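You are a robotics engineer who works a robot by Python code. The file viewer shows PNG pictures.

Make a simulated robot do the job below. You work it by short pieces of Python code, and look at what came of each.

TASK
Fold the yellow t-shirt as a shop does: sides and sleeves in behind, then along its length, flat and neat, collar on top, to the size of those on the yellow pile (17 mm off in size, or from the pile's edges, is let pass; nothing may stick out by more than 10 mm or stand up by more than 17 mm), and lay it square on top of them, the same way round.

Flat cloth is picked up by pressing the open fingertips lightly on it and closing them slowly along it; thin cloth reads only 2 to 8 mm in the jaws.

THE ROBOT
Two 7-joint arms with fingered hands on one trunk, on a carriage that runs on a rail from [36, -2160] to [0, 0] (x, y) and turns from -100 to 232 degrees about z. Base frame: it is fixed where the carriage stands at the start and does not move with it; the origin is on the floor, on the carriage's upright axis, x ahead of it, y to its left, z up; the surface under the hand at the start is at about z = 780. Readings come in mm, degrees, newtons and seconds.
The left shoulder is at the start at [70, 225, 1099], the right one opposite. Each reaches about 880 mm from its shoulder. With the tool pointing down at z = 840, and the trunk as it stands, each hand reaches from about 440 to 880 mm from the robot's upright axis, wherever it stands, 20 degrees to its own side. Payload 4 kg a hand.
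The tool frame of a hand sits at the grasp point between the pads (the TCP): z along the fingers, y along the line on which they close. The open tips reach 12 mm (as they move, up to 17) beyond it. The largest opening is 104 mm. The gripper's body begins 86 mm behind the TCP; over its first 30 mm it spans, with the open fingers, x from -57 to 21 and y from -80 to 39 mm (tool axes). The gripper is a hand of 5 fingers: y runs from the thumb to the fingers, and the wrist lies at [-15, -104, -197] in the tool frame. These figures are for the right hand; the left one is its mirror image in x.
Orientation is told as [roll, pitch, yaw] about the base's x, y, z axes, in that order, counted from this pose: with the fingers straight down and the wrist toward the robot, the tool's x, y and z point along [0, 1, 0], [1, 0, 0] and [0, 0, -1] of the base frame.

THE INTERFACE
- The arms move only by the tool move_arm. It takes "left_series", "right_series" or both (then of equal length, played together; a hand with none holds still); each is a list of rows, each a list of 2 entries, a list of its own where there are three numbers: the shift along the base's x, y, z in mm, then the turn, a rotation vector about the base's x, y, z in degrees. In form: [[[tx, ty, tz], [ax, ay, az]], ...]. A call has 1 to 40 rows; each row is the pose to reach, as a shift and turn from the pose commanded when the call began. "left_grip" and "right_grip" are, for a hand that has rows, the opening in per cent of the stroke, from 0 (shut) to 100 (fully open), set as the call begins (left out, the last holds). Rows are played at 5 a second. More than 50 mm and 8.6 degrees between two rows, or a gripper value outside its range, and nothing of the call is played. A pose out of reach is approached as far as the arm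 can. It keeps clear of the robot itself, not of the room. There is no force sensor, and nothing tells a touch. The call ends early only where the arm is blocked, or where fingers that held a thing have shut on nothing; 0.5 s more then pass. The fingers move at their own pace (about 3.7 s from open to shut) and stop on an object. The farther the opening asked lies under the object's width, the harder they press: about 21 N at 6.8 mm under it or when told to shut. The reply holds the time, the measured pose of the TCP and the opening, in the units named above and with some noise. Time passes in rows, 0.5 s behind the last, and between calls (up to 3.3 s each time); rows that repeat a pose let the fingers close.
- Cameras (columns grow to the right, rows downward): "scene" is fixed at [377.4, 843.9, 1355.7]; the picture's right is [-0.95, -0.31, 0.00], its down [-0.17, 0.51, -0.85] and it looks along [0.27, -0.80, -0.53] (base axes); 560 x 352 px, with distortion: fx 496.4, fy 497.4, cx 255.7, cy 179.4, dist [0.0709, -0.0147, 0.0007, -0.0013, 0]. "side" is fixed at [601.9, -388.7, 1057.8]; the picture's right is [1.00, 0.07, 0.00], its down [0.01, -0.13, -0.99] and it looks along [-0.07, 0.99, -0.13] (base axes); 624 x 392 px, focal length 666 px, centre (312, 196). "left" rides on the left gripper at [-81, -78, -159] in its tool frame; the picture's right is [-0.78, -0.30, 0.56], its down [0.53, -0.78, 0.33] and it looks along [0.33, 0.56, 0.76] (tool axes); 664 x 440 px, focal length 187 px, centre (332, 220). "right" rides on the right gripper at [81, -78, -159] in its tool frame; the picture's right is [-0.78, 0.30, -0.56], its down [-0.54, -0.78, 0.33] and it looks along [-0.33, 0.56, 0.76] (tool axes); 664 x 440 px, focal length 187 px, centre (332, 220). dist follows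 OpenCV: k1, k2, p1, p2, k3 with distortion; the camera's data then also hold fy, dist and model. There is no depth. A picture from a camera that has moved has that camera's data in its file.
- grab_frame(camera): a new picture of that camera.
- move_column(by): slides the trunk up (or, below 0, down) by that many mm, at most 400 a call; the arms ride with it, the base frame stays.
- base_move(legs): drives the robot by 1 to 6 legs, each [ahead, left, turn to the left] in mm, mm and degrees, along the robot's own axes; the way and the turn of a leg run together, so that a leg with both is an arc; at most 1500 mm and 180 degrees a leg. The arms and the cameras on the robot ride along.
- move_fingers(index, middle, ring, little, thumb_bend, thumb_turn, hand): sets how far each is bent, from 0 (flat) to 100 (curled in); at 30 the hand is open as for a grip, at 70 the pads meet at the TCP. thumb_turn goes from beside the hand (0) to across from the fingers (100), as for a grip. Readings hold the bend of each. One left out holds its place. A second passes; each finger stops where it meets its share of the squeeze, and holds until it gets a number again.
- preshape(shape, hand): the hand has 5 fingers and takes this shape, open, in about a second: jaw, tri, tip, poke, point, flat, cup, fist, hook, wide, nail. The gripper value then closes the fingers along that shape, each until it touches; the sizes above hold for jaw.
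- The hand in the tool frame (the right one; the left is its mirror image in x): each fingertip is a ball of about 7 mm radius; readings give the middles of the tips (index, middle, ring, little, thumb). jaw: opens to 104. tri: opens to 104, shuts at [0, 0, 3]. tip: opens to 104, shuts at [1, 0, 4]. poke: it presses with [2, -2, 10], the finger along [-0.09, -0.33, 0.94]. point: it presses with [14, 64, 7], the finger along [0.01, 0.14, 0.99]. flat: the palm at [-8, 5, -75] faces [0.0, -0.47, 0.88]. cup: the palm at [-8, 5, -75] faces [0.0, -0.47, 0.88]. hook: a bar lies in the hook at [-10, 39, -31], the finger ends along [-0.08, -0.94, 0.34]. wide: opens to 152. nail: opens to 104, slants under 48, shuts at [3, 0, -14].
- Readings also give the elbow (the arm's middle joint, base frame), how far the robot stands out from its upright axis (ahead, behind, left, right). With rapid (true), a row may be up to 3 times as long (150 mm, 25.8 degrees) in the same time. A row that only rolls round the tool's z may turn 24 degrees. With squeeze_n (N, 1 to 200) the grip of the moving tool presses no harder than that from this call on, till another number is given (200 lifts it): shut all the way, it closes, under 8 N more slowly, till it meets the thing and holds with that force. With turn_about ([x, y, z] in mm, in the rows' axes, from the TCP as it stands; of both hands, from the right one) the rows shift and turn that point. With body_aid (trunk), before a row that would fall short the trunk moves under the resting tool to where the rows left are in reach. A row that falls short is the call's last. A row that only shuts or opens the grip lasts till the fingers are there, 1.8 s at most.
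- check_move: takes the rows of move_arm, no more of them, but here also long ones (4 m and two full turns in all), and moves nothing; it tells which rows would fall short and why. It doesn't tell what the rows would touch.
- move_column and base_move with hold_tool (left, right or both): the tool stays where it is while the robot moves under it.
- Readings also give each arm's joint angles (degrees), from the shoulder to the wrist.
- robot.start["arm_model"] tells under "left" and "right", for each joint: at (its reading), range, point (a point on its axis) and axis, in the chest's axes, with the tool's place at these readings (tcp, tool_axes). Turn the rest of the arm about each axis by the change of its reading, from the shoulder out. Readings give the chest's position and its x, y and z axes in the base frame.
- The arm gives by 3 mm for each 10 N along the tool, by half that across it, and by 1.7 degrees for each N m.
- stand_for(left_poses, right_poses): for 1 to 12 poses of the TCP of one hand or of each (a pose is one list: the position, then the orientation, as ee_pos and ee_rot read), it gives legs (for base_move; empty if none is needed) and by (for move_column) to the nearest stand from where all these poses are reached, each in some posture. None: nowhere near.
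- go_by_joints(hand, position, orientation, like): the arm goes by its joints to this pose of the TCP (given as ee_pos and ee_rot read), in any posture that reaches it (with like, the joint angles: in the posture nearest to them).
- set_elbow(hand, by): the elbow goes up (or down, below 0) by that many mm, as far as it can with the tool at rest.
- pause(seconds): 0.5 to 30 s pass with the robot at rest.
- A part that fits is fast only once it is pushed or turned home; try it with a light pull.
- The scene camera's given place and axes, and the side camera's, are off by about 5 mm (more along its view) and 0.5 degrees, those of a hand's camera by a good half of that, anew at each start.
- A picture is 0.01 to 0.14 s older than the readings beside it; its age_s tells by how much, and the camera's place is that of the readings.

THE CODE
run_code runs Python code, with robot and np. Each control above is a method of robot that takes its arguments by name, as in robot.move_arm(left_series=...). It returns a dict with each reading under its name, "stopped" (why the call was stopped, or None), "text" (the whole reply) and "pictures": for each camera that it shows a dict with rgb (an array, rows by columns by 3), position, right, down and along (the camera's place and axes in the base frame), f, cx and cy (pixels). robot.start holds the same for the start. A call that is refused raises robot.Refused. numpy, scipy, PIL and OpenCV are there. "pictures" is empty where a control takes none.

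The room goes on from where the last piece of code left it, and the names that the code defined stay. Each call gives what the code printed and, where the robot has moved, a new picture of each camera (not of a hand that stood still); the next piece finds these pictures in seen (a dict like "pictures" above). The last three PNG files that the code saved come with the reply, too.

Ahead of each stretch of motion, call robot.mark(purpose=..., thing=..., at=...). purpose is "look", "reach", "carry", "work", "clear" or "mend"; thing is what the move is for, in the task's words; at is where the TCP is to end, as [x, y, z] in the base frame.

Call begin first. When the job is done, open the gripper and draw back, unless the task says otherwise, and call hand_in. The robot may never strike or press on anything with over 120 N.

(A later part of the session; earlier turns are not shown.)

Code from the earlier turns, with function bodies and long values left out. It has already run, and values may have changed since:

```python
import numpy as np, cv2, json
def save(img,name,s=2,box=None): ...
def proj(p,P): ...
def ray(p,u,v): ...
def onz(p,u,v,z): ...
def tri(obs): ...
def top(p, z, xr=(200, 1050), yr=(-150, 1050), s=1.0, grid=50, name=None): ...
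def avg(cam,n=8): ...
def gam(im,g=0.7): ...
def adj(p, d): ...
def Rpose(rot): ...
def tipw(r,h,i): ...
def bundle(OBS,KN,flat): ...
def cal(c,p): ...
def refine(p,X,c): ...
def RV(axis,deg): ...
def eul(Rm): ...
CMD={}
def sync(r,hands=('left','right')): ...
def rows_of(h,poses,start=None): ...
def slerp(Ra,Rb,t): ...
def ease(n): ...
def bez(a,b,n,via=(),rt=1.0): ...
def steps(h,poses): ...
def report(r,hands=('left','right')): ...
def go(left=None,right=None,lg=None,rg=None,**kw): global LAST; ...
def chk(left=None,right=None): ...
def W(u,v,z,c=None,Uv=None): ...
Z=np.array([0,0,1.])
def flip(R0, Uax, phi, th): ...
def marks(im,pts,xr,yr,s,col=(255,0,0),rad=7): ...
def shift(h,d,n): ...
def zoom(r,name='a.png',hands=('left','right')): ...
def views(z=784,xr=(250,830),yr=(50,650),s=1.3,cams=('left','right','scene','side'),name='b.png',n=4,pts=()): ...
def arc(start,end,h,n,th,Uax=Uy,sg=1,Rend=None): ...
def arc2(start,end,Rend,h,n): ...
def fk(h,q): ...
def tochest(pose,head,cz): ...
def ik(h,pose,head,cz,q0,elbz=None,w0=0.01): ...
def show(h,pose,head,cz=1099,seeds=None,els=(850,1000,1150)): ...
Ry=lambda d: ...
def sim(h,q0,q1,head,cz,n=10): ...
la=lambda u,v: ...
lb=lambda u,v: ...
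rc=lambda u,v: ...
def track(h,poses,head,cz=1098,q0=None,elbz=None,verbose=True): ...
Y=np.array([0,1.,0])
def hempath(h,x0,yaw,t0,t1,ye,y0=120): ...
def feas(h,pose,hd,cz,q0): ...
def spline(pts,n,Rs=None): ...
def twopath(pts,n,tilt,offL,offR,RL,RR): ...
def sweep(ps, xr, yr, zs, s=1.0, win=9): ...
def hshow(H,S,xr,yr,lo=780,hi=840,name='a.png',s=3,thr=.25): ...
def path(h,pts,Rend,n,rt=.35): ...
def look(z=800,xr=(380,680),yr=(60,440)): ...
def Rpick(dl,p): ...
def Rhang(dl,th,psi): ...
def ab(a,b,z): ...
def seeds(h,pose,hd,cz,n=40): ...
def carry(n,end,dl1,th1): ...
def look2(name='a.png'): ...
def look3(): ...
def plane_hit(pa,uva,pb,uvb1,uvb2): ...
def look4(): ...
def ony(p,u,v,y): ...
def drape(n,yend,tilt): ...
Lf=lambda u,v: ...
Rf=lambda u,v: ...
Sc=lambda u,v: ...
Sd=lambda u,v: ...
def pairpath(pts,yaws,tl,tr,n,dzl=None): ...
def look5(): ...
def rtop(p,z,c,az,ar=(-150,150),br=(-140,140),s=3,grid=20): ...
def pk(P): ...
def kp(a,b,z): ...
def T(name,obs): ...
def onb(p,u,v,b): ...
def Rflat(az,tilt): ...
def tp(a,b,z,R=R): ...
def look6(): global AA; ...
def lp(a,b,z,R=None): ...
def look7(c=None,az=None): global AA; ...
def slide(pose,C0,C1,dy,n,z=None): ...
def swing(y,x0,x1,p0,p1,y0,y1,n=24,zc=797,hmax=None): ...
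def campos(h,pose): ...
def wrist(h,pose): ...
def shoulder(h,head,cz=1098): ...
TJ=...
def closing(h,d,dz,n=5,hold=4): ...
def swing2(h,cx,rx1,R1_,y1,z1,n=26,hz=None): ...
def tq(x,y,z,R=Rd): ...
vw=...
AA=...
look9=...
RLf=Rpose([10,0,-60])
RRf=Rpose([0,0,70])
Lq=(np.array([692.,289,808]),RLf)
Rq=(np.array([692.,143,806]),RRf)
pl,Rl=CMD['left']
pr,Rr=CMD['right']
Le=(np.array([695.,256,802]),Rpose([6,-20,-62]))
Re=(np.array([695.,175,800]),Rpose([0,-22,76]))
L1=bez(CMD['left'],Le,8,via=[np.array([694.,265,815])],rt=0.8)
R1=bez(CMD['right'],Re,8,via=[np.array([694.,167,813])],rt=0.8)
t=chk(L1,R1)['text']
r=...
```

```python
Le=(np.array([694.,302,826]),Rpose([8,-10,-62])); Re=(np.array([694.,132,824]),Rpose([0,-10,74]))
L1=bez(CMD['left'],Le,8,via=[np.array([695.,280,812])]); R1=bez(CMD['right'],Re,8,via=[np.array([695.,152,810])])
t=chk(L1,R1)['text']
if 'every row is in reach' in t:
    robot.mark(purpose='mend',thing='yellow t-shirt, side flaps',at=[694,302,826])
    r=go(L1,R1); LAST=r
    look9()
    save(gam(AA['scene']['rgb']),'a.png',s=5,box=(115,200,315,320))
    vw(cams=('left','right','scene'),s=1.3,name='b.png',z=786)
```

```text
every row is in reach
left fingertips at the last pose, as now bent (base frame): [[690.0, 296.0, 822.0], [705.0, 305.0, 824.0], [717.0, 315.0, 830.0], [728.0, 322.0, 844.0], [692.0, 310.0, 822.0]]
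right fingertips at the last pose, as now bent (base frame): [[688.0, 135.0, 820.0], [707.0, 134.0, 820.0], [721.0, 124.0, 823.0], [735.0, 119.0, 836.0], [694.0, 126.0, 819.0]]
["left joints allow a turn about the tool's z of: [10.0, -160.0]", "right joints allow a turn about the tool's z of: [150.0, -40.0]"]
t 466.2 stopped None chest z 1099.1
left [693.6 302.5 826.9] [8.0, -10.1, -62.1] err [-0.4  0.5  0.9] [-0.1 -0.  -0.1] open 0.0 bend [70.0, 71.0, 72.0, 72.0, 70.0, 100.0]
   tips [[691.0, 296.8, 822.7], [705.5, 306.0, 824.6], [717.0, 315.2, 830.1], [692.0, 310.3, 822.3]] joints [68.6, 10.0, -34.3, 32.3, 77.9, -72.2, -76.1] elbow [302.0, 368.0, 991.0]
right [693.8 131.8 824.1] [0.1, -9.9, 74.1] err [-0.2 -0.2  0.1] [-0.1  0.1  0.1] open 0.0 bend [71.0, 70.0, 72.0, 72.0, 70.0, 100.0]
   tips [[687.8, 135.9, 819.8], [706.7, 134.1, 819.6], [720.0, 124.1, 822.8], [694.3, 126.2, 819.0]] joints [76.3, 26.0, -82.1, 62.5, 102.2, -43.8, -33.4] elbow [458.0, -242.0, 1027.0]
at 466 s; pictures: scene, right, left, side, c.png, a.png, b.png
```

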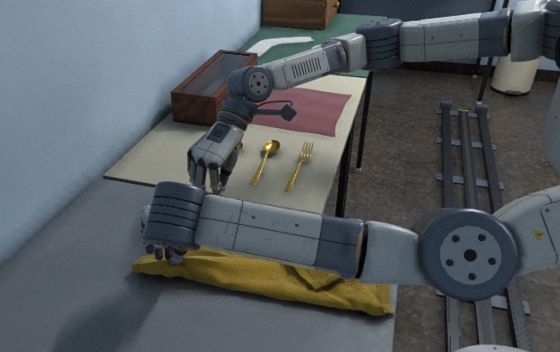

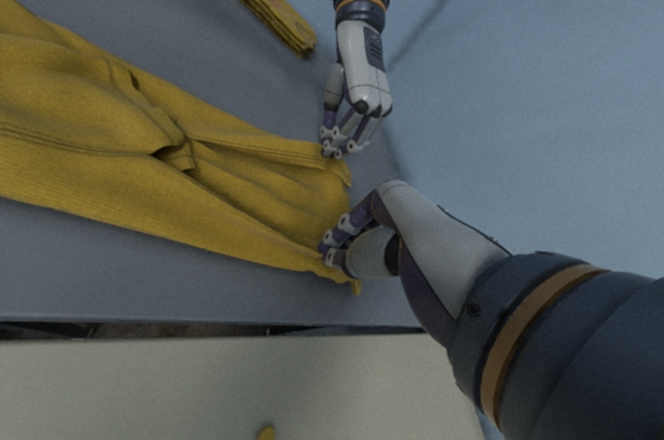

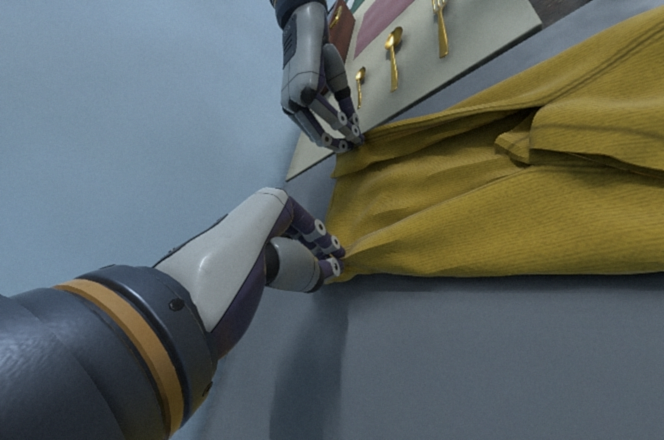

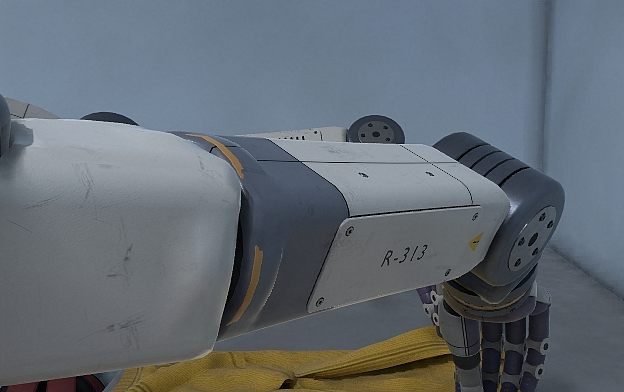

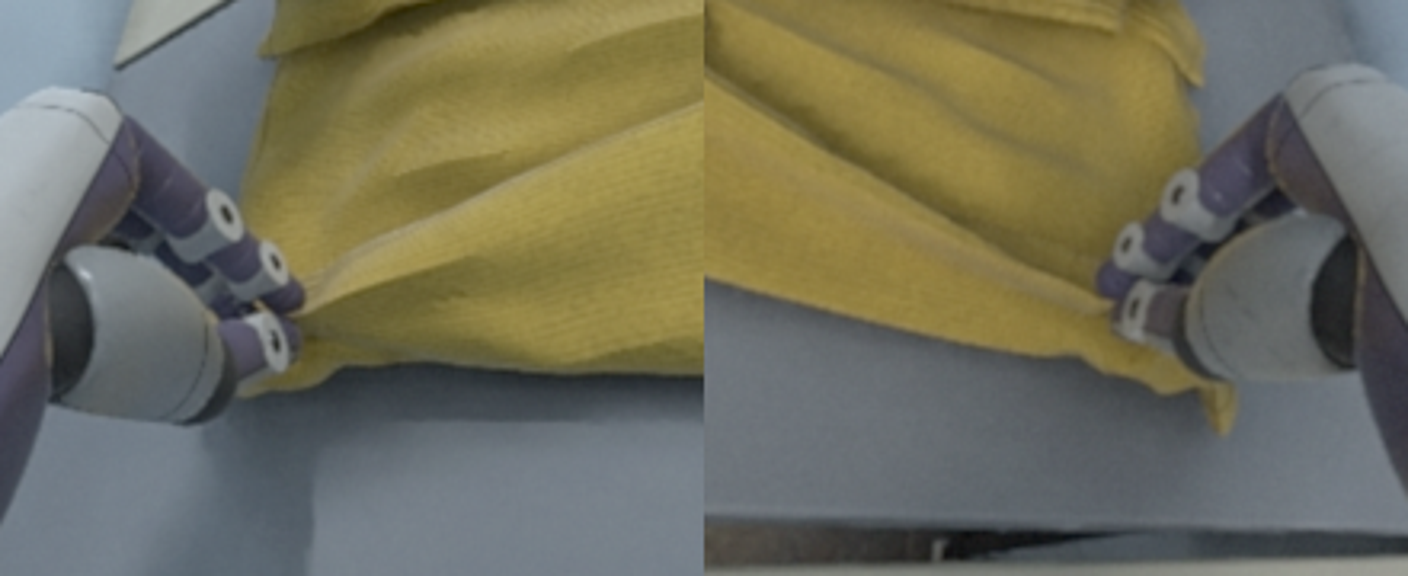

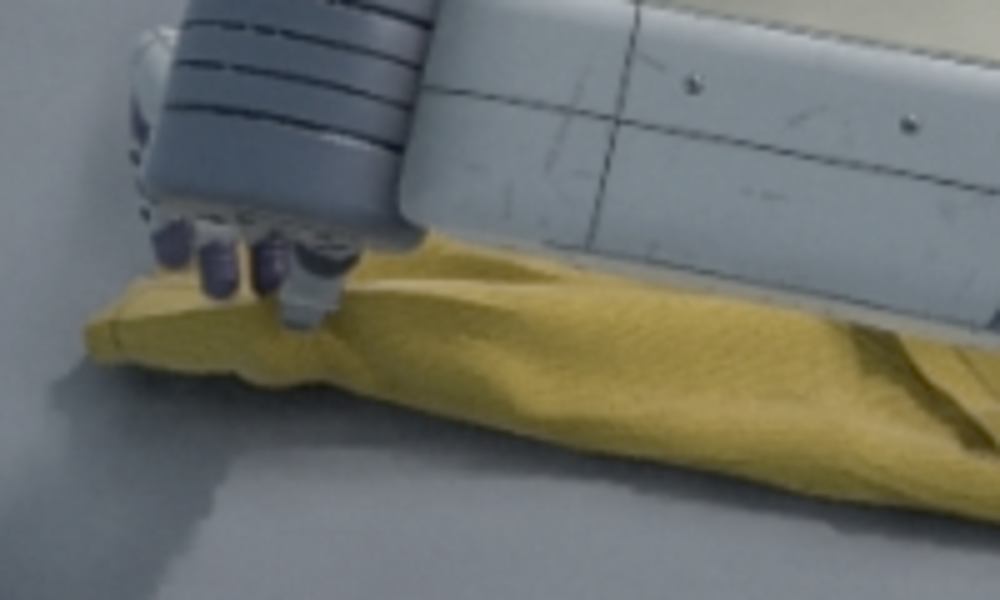

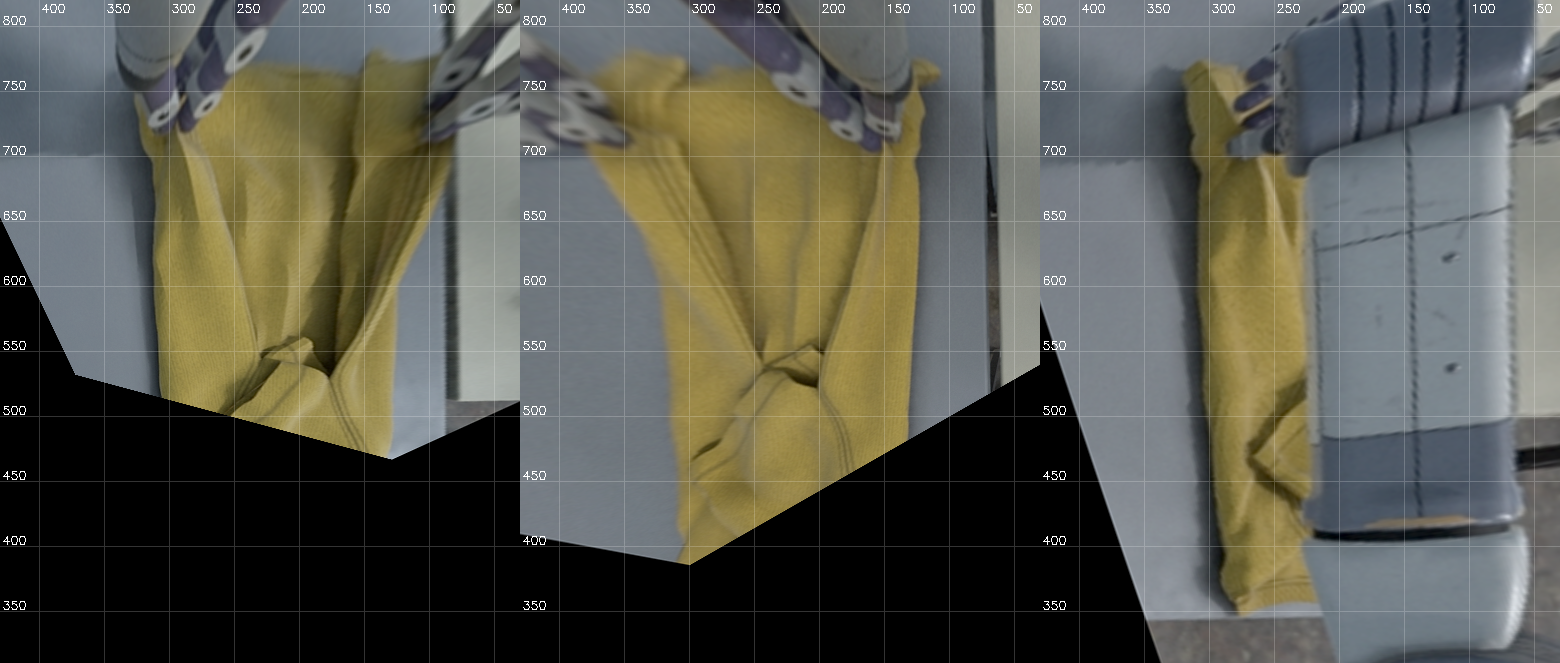

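```python
AA={k:avg(k,10) for k in ('left','right','scene')}
xr=(520,790); yr=(100,340)
H,S=sweep([AA['left'],AA['right']],xr,yr,np.arange(778,835,1.0),s=1.0,win=15)
hshow(H,S,xr,yr,lo=780,hi=825,name='a.png',s=3)
save(gam(AA['left']['rgb']),'b.png',s=5,box=(290,90,540,310))
save(gam(AA['right']['rgb']),'c.png',s=5,box=(140,110,390,310))
```

```text
at 466 s; pictures: a.png, b.png, c.png
```

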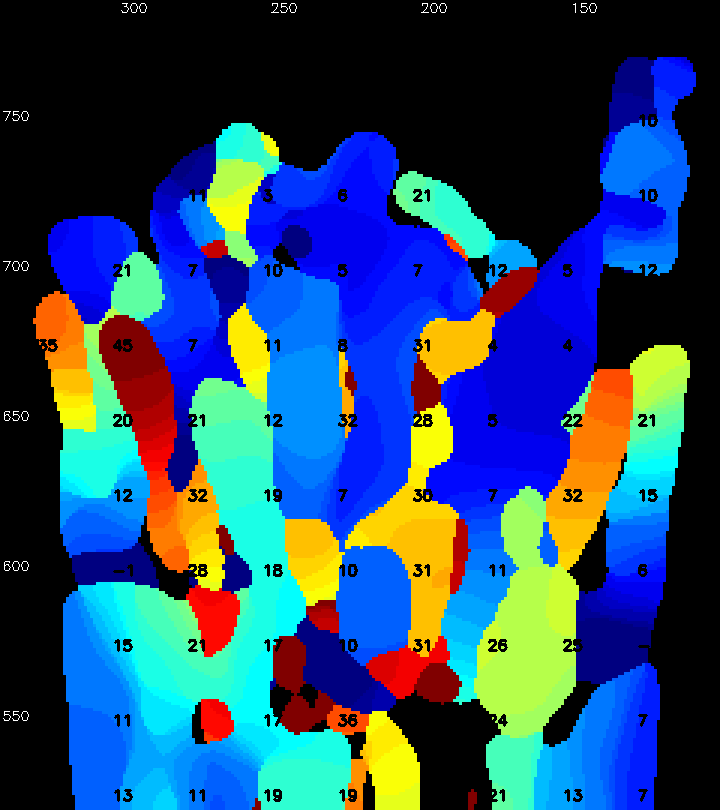

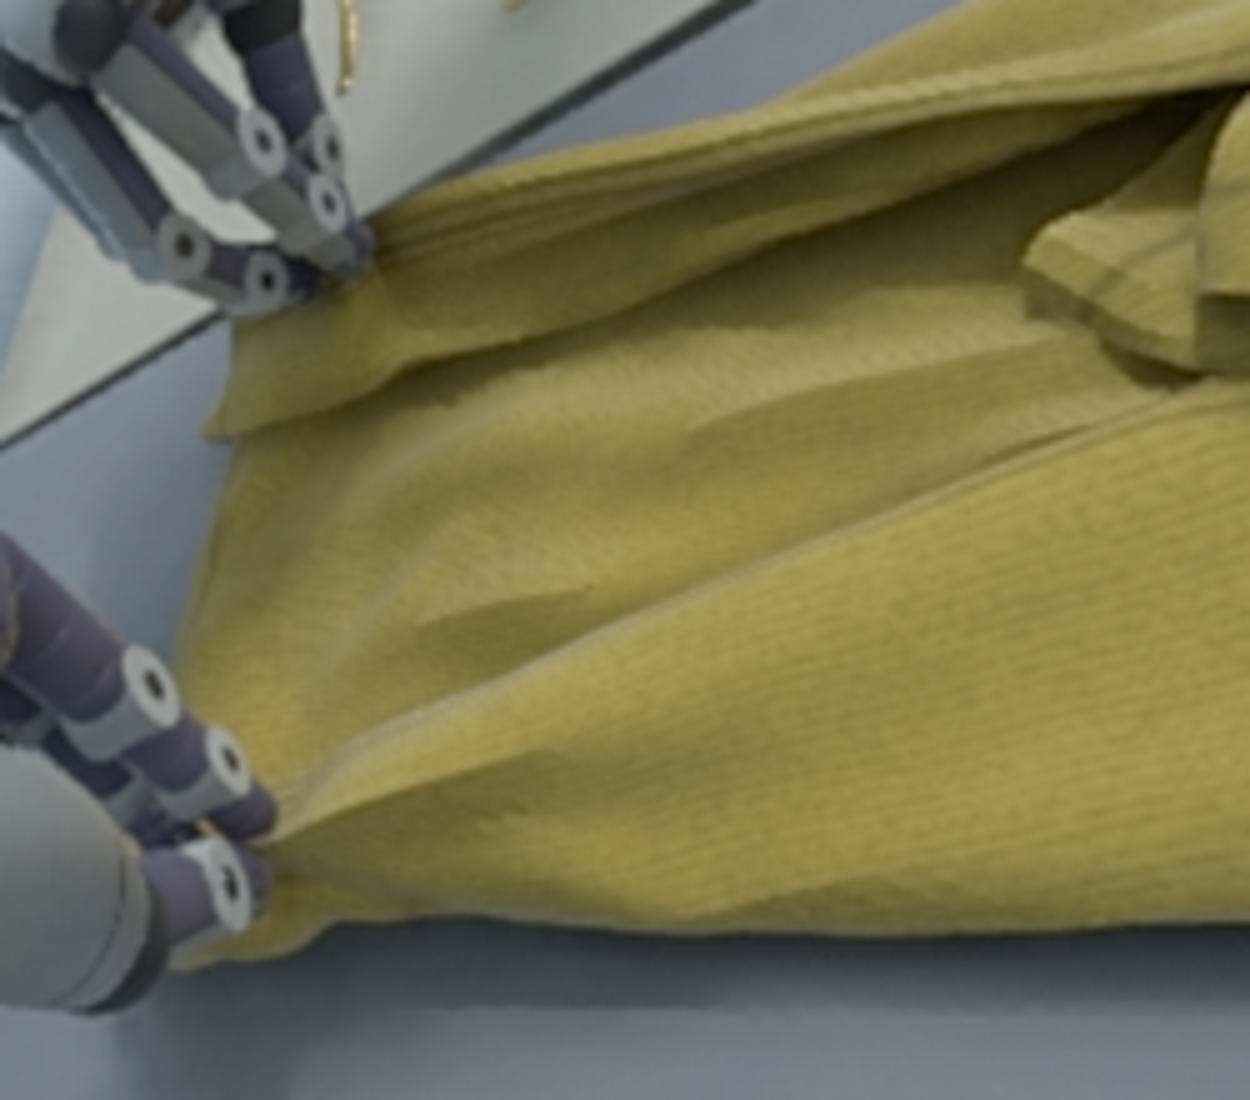

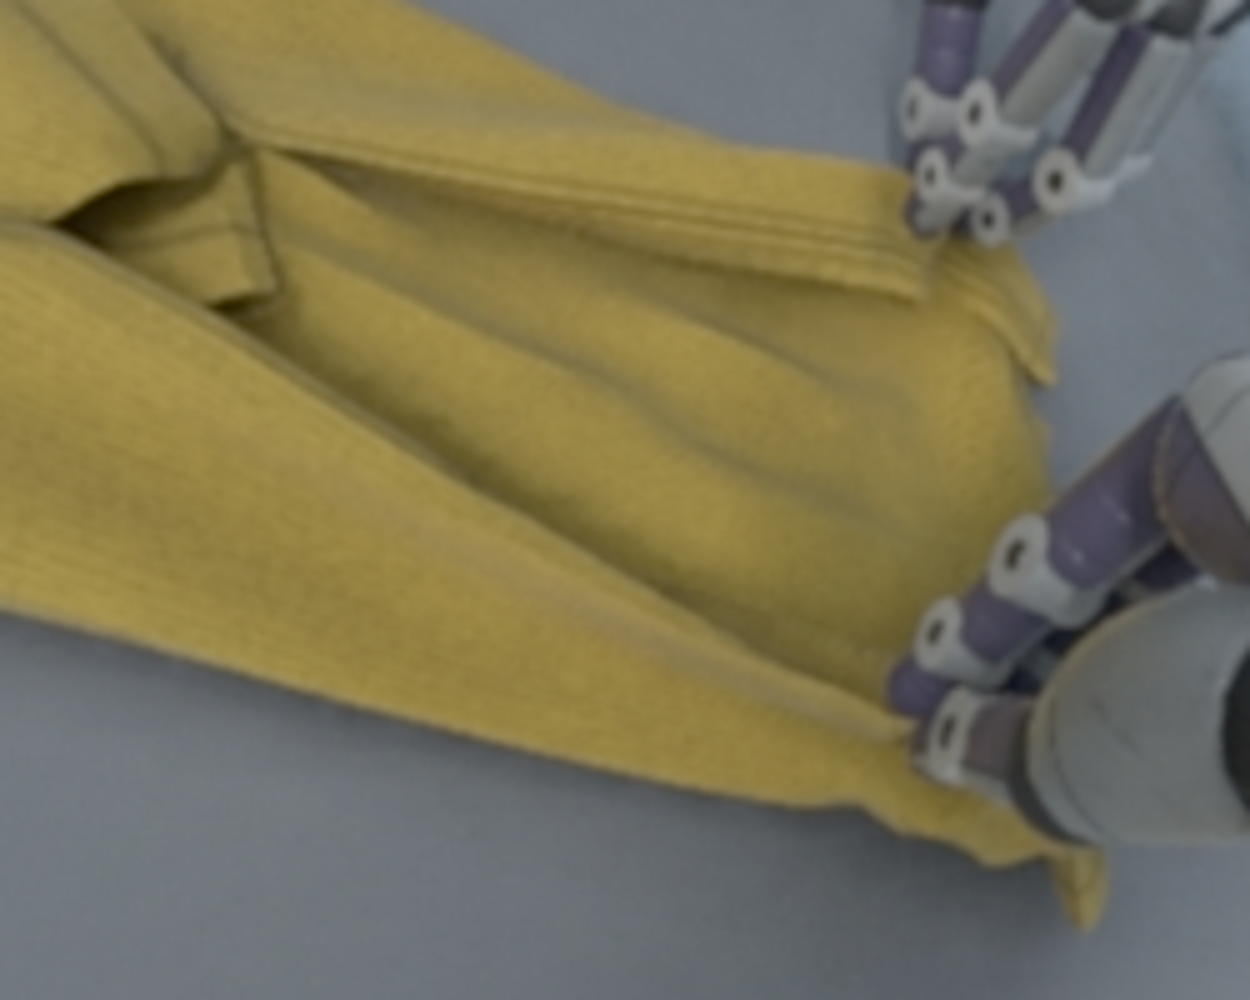

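```python
RLe=Rpose([6,-20,-62]); RRe=Rpose([0,-22,76])
Le=(np.array([696.,264,801]),RLe); Re=(np.array([696.,166,799]),RRe)
L1=bez(CMD['left'],Le,7,via=[np.array([695.,275,826])]); R1=bez(CMD['right'],Re,7,via=[np.array([695.,156,824])])
robot.mark(purpose='work',thing='yellow t-shirt, side flaps',at=[696,264,801])
r=go(L1,R1)
Lv=(np.array([680.,350,900]),Rpose([0,-15,-25])); Rv=(np.array([680.,95,900]),Rpose([0,-8,30]))
L2=[Le]*2+[(Le[0]+np.array([1,-4,1.5]),RLe),(Le[0]+np.array([2,-8,4.]),RLe),(Le[0]+np.array([2,-8,14.]),RLe)]
R2=[Re]*2+[(Re[0]+np.array([1,4,1.5]),RRe),(Re[0]+np.array([2,8,4.]),RRe),(Re[0]+np.array([2,8,14.]),RRe)]
L2+=bez(L2[-1],Lv,9,via=[np.array([695.,275,870])]); R2+=bez(R2[-1],Rv,9,via=[np.array([695.,160,870])])
t=chk(L2,R2)['text']
r=go(L2,R2,lg=16,rg=16); LAST=r
AA={k:avg(k,6) for k in ('left','right','scene','side')}
save(gam(AA['scene']['rgb']),'a.png',s=3.5,box=(115,170,435,352))
vw(cams=('left','right','scene'),s=1.3,name='b.png',z=786)
```

```text
["left joints allow a turn about the tool's z of: [0.0, -170.0]", "right joints allow a turn about the tool's z of: [10.0, -40.0]"]
t 468.2 stopped None chest z 1099.2
left [695.4 264.4 802.1] [6.2, -19.9, -62.0] err [-0.6  0.4  1.1] [ 0.2 -0.1  0.1] open 0.0 bend [70.0, 71.0, 72.0, 72.0, 70.0, 100.0]
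   tips [[692.9, 258.1, 798.7], [707.5, 267.5, 799.9], [718.7, 277.4, 804.5], [694.2, 271.3, 796.2]] joints [63.6, 7.7, -28.9, 31.2, 83.2, -69.0, -81.4] elbow [297.0, 354.0, 965.0]
right [695.9 165.6 799.9] [0.1, -22.1, 75.8] err [-0.1 -0.4  0.9] [ 0.1  0.1 -0.2] open 0.0 bend [71.0, 70.0, 72.0, 72.0, 70.0, 100.0]
   tips [[690.0, 170.3, 796.2], [708.9, 169.1, 796.7], [722.4, 159.0, 798.6], [696.8, 161.1, 793.8]] joints [66.5, 23.1, -72.4, 58.4, 108.9, -36.7, -49.9] elbow [444.0, -230.0, 977.0]
every row is in reach
left fingertips at the last pose, as now bent (base frame): [[681.0, 343.0, 897.0], [687.0, 359.0, 897.0], [691.0, 374.0, 900.0], [696.0, 388.0, 912.0], [673.0, 355.0, 895.0]]
right fingertips at the last pose, as now bent (base frame): [[678.0, 102.0, 896.0], [691.0, 87.0, 896.0], [694.0, 71.0, 899.0], [701.0, 57.0, 912.0], [676.0, 91.0, 895.0]]
["left joints allow a turn about the tool's z of: [40.0, -140.0]", "right joints allow a turn about the tool's z of: [130.0, -110.0]"]
t 472.4 stopped None chest z 1097.1
left [679.5 349.6 900.4] [0.1, -15.0, -25.1] err [-0.5 -0.4  0.4] [ 0.1 -0.  -0.1] open 14.5 bend [64.0, 64.0, 64.0, 63.0, 65.0, 100.0]
   tips [[690.7, 337.6, 900.3], [698.2, 352.4, 900.8], [704.9, 368.6, 903.8], [666.3, 356.3, 893.8]] joints [60.9, 24.0, -34.9, 66.1, 63.9, -63.0, -22.0] elbow [245.0, 435.0, 958.0]
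right [680.1  94.5 900.1] [-0.2, -8.3, 30.1] err [ 0.1 -0.5  0.1] [-0.  -0.4  0.1] open 17.3 bend [64.0, 64.0, 63.0, 64.0, 64.0, 100.0]
   tips [[690.3, 107.7, 898.4], [700.1, 93.8, 898.2], [708.0, 79.1, 901.6], [666.1, 86.1, 894.4]] joints [91.8, 33.3, -95.4, 90.2, 55.5, -54.8, 55.3] elbow [458.0, -282.0, 1105.0]
at 472 s; pictures: scene, right, left, side, a.png, b.png
```

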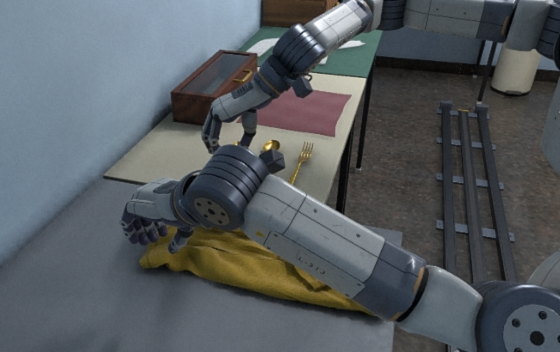

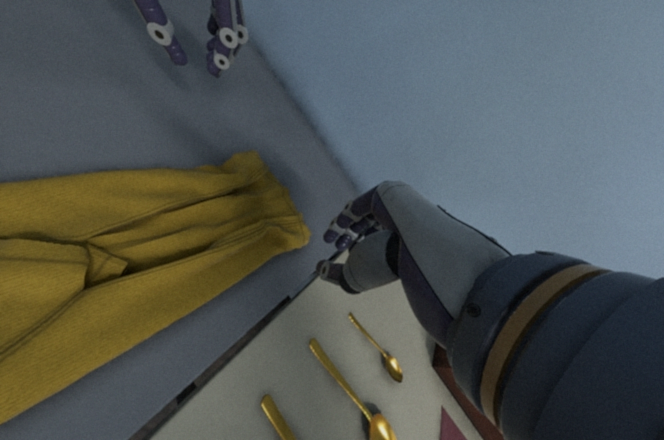

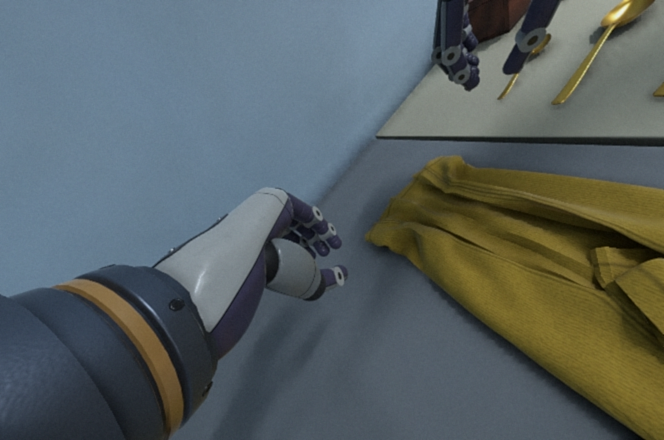

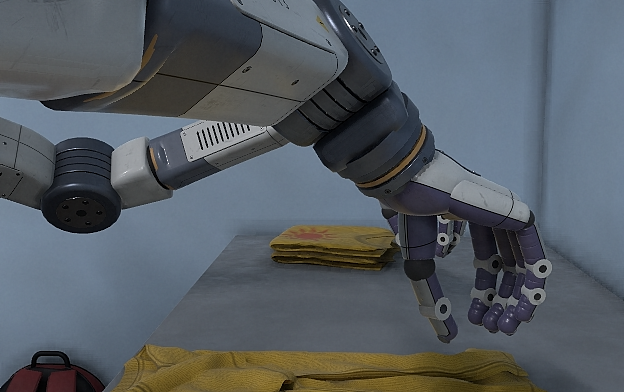

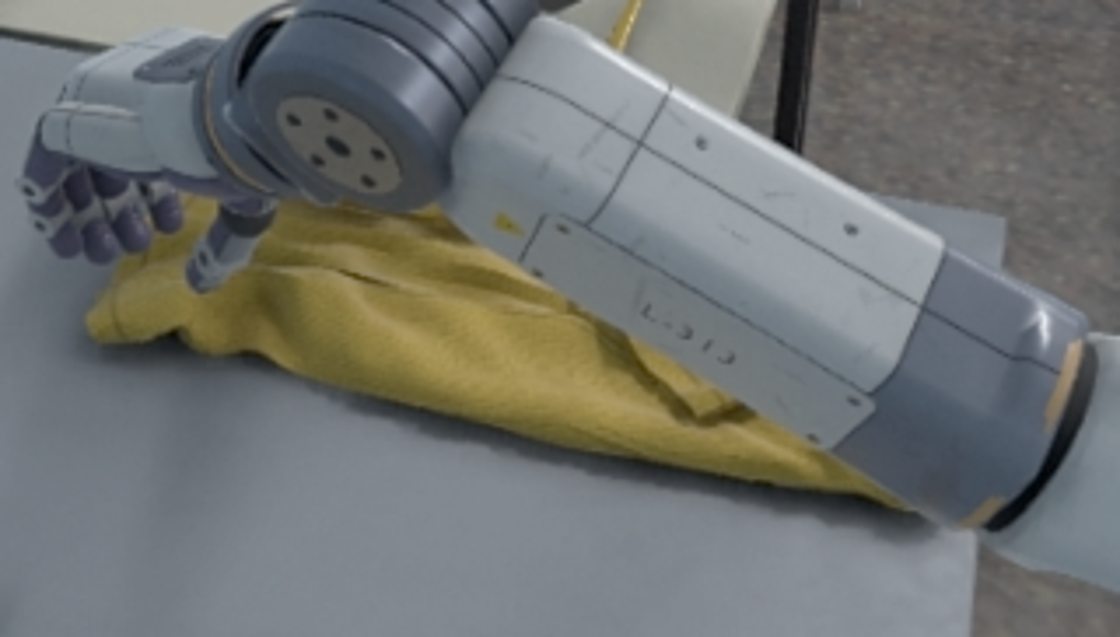

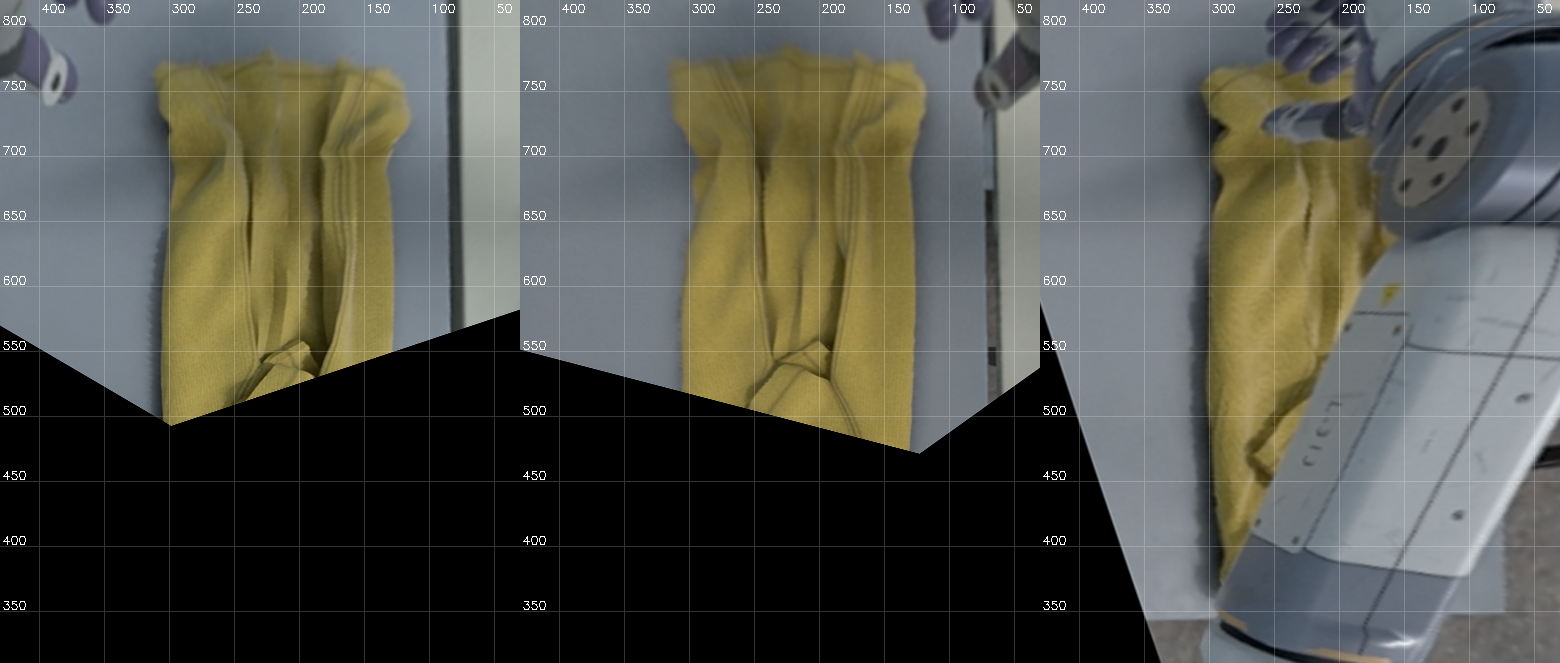

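```python
robot.mark(purpose='reach',thing='yellow t-shirt, side flaps',at=[752,284,797])
r=robot.base_move(legs=[[0,0,-4]]); sync(r); LAST=r
print(r['robot x, y, heading'],r['left_ee_pos'],r['right_ee_pos'])
HD=r['robot x, y, heading'][2]
RLf=Rpose([17,0,-58]); RRf=Rpose([-8,0,62])
Lq=(np.array([750.,285,810]),RLf); Rq=(np.array([750.,149,808]),RRf)
print(np.linalg.norm(wrist('left',Lq)-shoulder('left',HD)),np.linalg.norm(wrist('right',Rq)-shoulder('right',HD)))
TJ2={'right':np.array([[6,20,4],[-11,20,4],[-28,21,0],[0,-21,3.5]]),'left':np.array([[-6,20,4],[11,20,4],[28,21,0],[0,-21,3.5]])}
print(np.round(TJ2['left']@RLf.T,1),np.round(TJ2['right']@RRf.T,1))
L1=bez(CMD['left'],Lq,10,via=[np.array([745.,290,860])],rt=0.9); R1=bez(CMD['right'],Rq,10,via=[np.array([745.,140,860])],rt=0.9)
L1+=[(np.array([750.,285,z]),RLf) for z in (803,799.5,798)]; R1+=[(np.array([750.,149,z]),RRf) for z in (801,796.5,795)]
t=chk(L1,R1)['text']
```

```text
[0.2, -1.9, 11.5] [702.3, 301.1, 900.3] [684.9, 46.8, 899.9]
651.9503787491888 643.2751120059629
[[  6.7 -19.4  -5.6]
 [ 20.5 -10.8  -0.6]
 [ 33.8  -3.6   8.2]
 [-10.3  18.4  -3.3]] [[  4.6  20.2  -4.8]
 [ 19.5  12.3  -2.4]
 [ 34.3   5.5   3.9]
 [ -9.4 -18.8  -3.5]]
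every row is in reach
left fingertips at the last pose, as now bent (base frame): [[754.0, 270.0, 792.0], [767.0, 279.0, 797.0], [781.0, 286.0, 806.0], [791.0, 290.0, 822.0], [742.0, 299.0, 795.0]]
right fingertips at the last pose, as now bent (base frame): [[752.0, 165.0, 790.0], [768.0, 158.0, 793.0], [782.0, 150.0, 798.0], [794.0, 146.0, 813.0], [742.0, 134.0, 792.0]]
at 474 s; pictures: scene, right, left, side
```

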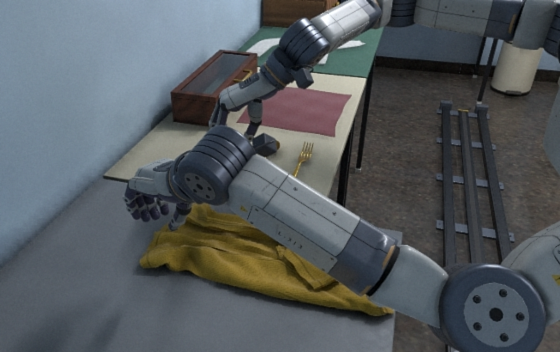

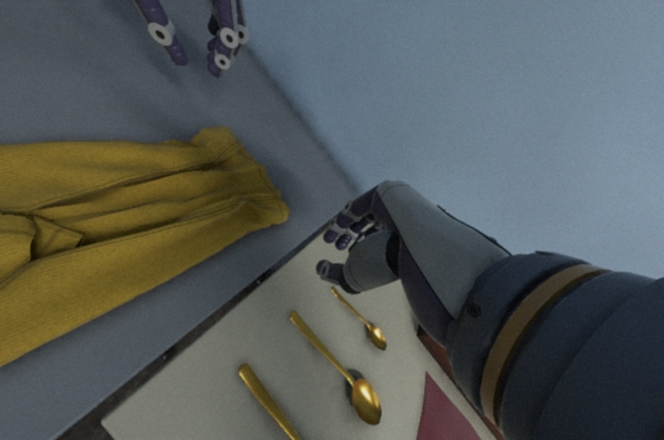

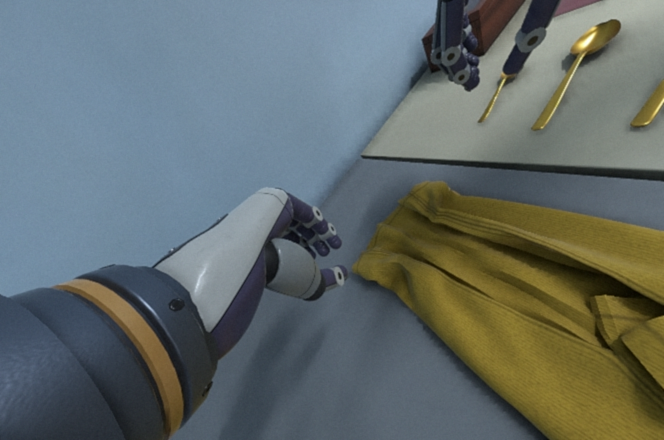

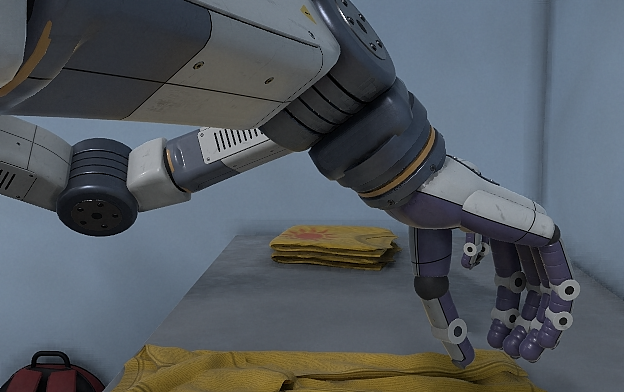

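```python
RLf=Rpose([17,-3,-58]); RRf=Rpose([-8,-2,62])
Lq=(np.array([750.,284,810]),RLf); Rq=(np.array([750.,150,808]),RRf)
L1=bez(CMD['left'],Lq,10,via=[np.array([745.,290,860])],rt=0.9); R1=bez(CMD['right'],Rq,10,via=[np.array([745.,140,860])],rt=0.9)
L1+=[(np.array([750.,284,z]),RLf) for z in (803,799,797.2)]; R1+=[(np.array([750.,150,z]),RRf) for z in (801,796.5,794.6)]
t=chk(L1,R1)['text']
if 'every row is in reach' in t:
    r=go(L1,R1,lg=27,rg=27)
    A_pre={k:avg(k,2) for k in ('left','right')}
    pl,Rl=CMD['left']; pr,Rr=CMD['right']
    L1=[(pl,Rl)]*8+[(pl+Z*z+Y*y,Rl) for z,y in ((5,0),(12,1),(20,2))]; R1=[(pr,Rr)]*8+[(pr+Z*z-Y*y,Rr) for z,y in ((5,0),(12,1),(20,2))]
    r=go(L1,R1,lg=0,rg=0); LAST=r
    look9()
    save(np.concatenate([gam(A_pre['left']['rgb'])[160:340,250:470],gam(A_pre['right']['rgb'])[160:340,195:415]],1),'b.png',s=3.2)
```

```text
every row is in reach
left fingertips at the last pose, as now bent (base frame): [[754.0, 269.0, 792.0], [767.0, 278.0, 797.0], [781.0, 285.0, 806.0], [790.0, 290.0, 822.0], [742.0, 298.0, 793.0]]
right fingertips at the last pose, as now bent (base frame): [[752.0, 166.0, 790.0], [768.0, 159.0, 793.0], [782.0, 151.0, 798.0], [794.0, 147.0, 813.0], [742.0, 135.0, 791.0]]
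["left joints allow a turn about the tool's z of: [0.0, -130.0]", "right joints allow a turn about the tool's z of: [90.0, -10.0]"]
t 476.7 stopped None chest z 1097.2
left [749.4 284.4 797.5] [16.8, -3.0, -58.0] err [-0.6  0.4  0.3] [-0.1  0.2 -0. ] open 27.8 bend [60.0, 59.0, 59.0, 59.0, 59.0, 100.0]
   tips [[756.9, 263.7, 792.4], [770.5, 272.6, 797.5], [783.6, 280.5, 806.8], [738.3, 303.1, 793.0]] joints [70.1, 7.8, -39.2, 26.6, 70.1, -59.4, -74.2] elbow [334.0, 333.0, 996.0]
right [749.4 150.6 795.3] [-8.1, -1.8, 62.1] err [-0.6  0.6  0.7] [-0.2  0.   0.1] open 26.6 bend [59.0, 60.0, 59.0, 59.0, 62.0, 100.0]
   tips [[753.9, 171.8, 790.8], [769.1, 163.2, 793.2], [784.0, 156.3, 799.2], [740.2, 131.9, 791.6]] joints [78.9, 4.2, -86.4, 35.8, 89.1, -43.7, -25.0] elbow [443.0, -144.0, 1033.0]
["left joints allow a turn about the tool's z of: [0.0, -140.0]", "right joints allow a turn about the tool's z of: [90.0, -10.0]"]
t 481.0 stopped None chest z 1097.2
left [750.  286.4 817. ] [16.7, -3.0, -57.9] err [ 0.   0.4 -0.2] [-0.2  0.3  0.1] open 0.0 bend [68.0, 71.0, 72.0, 72.0, 70.0, 100.0]
   tips [[749.3, 280.3, 810.9], [761.9, 291.8, 817.1], [772.5, 300.8, 825.0], [747.2, 296.2, 812.5]] joints [71.0, 8.7, -39.3, 28.9, 69.6, -61.3, -72.0] elbow [334.0, 338.0, 1002.0]
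right [749.6 148.3 814.8] [-8.1, -1.9, 62.1] err [-0.4  0.3  0.2] [-0.1 -0.   0.1] open 0.0 bend [69.0, 70.0, 72.0, 72.0, 70.0, 100.0]
   tips [[747.6, 152.9, 810.7], [762.9, 146.1, 810.8], [773.9, 135.3, 818.6], [747.1, 138.2, 810.9]] joints [81.3, 5.9, -88.7, 38.8, 90.8, -44.3, -23.0] elbow [446.0, -153.0, 1046.0]
at 481 s; pictures: scene, right, left, side, c.png, b.png
```

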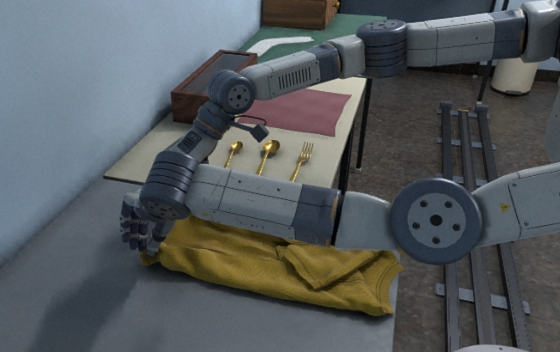

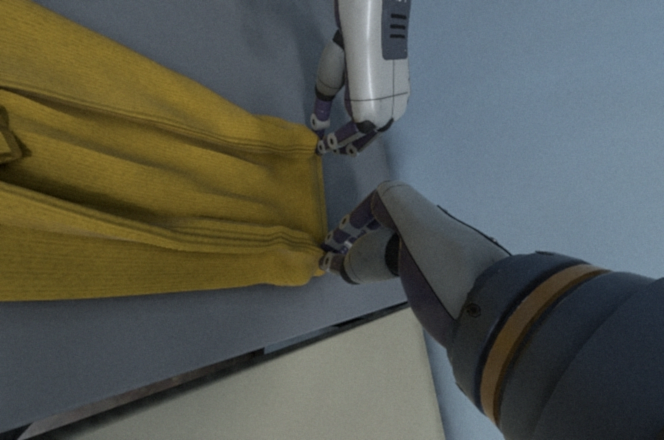

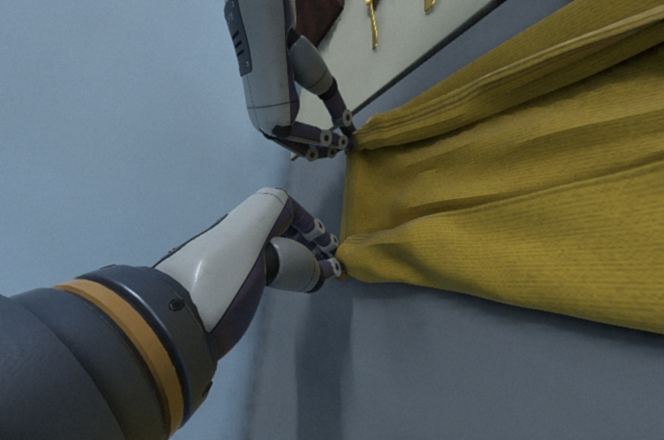

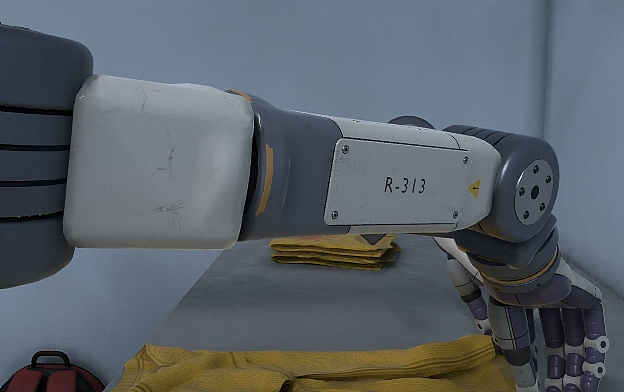

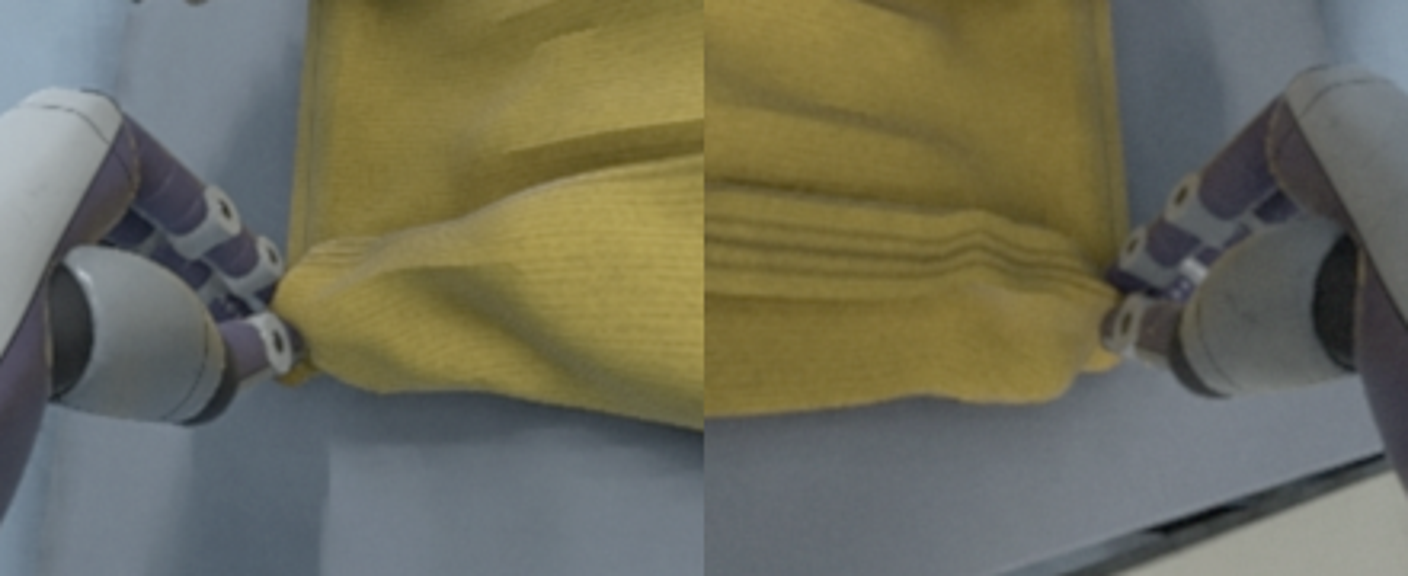

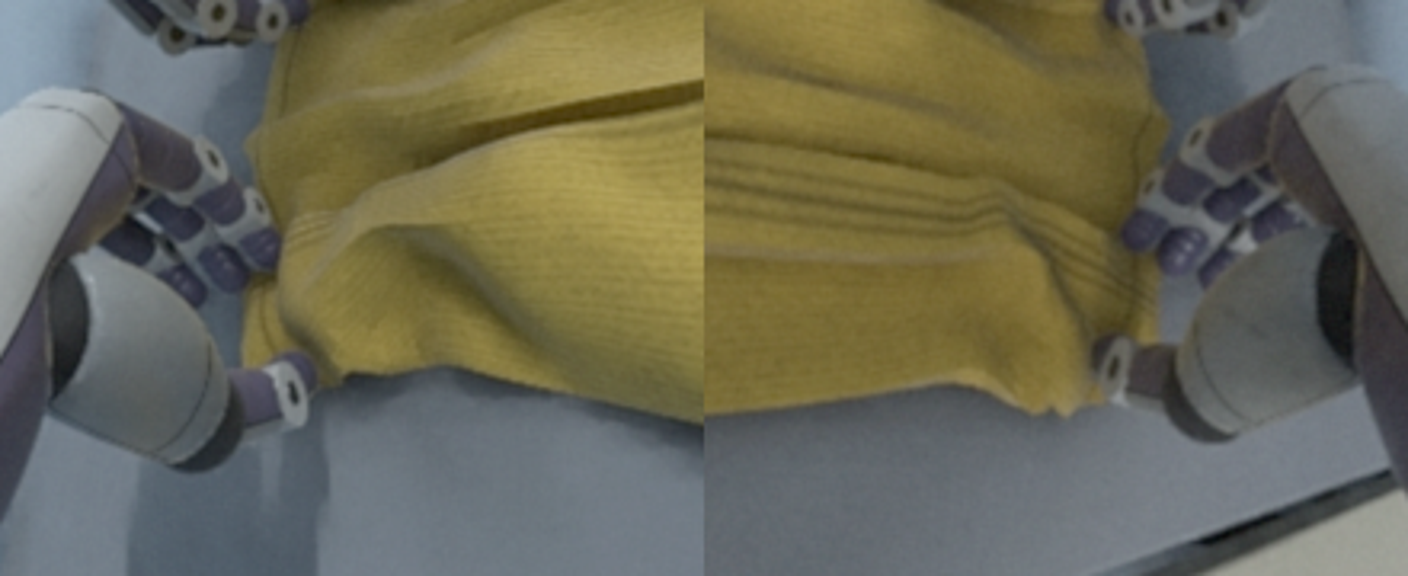

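```python
pl,Rl=CMD['left']; pr,Rr=CMD['right']
robot.mark(purpose='mend',thing='yellow t-shirt, side flaps',at=[752,288,800])
Le=(np.array([753.,288,799.5]),Rl); Re=(np.array([753.,147,797]),Rr)
r=go(bez((pl,Rl),Le,3),bez((pr,Rr),Re,3))
Lv=(np.array([715.,290,865]),Rpose([12,-8,-55])); Rv=(np.array([715.,142,865]),Rpose([-3,-8,60]))
L2=[(Le[0]+Z*1,Rl),(Le[0]+Z*3,Rl),(Le[0]+Z*6,Rl)]; R2=[(Re[0]+Z*1,Rr),(Re[0]+Z*3,Rr),(Re[0]+Z*6,Rr)]
L2+=bez(L2[-1],Lv,6,via=[np.array([748.,290,850])]); R2+=bez(R2[-1],Rv,6,via=[np.array([748.,144,850])])
t=chk(L2,R2)['text']
r=go(L2,R2,lg=24,rg=24); LAST=r
AA={k:avg(k,8) for k in ('left','right','scene')}
vw(cams=('left','right'),s=2.6,name='b.png',z=788,xr=(520,800),yr=(80,350))
H,S=sweep([AA['left'],AA['right']],(560,790),(100,340),np.arange(778,825,1.0),s=1.0,win=15)
hshow(H,S,(560,790),(100,340),lo=780,hi=815,name='a.png',s=3)
```

```text
["left joints allow a turn about the tool's z of: [0.0, -130.0]", "right joints allow a turn about the tool's z of: [90.0, -10.0]"]
t 482.7 stopped None chest z 1097.3
left [752.9 288.1 800.2] [16.8, -3.0, -57.9] err [-0.1  0.1  0.7] [-0.1  0.2  0.1] open 0.0 bend [68.0, 71.0, 72.0, 72.0, 70.0, 100.0]
   tips [[752.2, 282.0, 794.1], [764.8, 293.5, 800.3], [775.4, 302.5, 808.3], [749.6, 296.2, 796.7]] joints [71.8, 6.6, -38.3, 22.4, 70.4, -59.3, -76.7] elbow [338.0, 327.0, 1006.0]
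right [753.2 147.3 797.2] [-8.1, -1.9, 62.0] err [0.2 0.3 0.2] [-0.1 -0.  -0. ] open 0.0 bend [69.0, 70.0, 72.0, 72.0, 70.0, 100.0]
   tips [[751.2, 151.9, 793.1], [766.5, 145.1, 793.2], [777.5, 134.3, 801.0], [750.7, 137.2, 793.3]] joints [79.5, 4.1, -87.5, 34.7, 91.3, -43.5, -26.5] elbow [443.0, -143.0, 1036.0]
every row is in reach
left fingertips at the last pose, as now bent (base frame): [[715.0, 283.0, 860.0], [726.0, 297.0, 864.0], [737.0, 307.0, 871.0], [746.0, 313.0, 885.0], [711.0, 298.0, 861.0]]
right fingertips at the last pose, as now bent (base frame): [[713.0, 148.0, 861.0], [728.0, 140.0, 860.0], [739.0, 128.0, 867.0], [752.0, 121.0, 879.0], [711.0, 133.0, 860.0]]
["left joints allow a turn about the tool's z of: [20.0, -160.0]", "right joints allow a turn about the tool's z of: [120.0, -40.0]"]
t 485.1 stopped None chest z 1096.9
left [714.6 290.5 864.5] [11.9, -7.8, -55.1] err [-0.4  0.5 -0.5] [ 0.1  0.2 -0.1] open 26.0 bend [60.0, 60.0, 60.0, 60.0, 60.0, 100.0]
   tips [[722.5, 271.4, 861.7], [735.4, 281.0, 865.2], [747.5, 289.9, 872.6], [703.6, 307.1, 858.5]] joints [66.4, 17.9, -38.2, 49.7, 72.3, -67.8, -57.2] elbow [305.0, 387.0, 980.0]
right [714.7 142.4 864.5] [-3.0, -7.9, 60.0] err [-0.3  0.4 -0.5] [-0.1  0.1  0. ] open 27.0 bend [61.0, 61.0, 60.0, 61.0, 59.0, 100.0]
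   tips [[719.2, 161.6, 863.4], [733.9, 154.0, 864.3], [747.8, 145.7, 868.9], [704.7, 124.2, 858.5]] joints [84.3, 17.6, -88.7, 60.6, 87.6, -42.0, -7.1] elbow [453.0, -222.0, 1065.0]
at 485 s; pictures: scene, right, left, side, b.png, a.png
```

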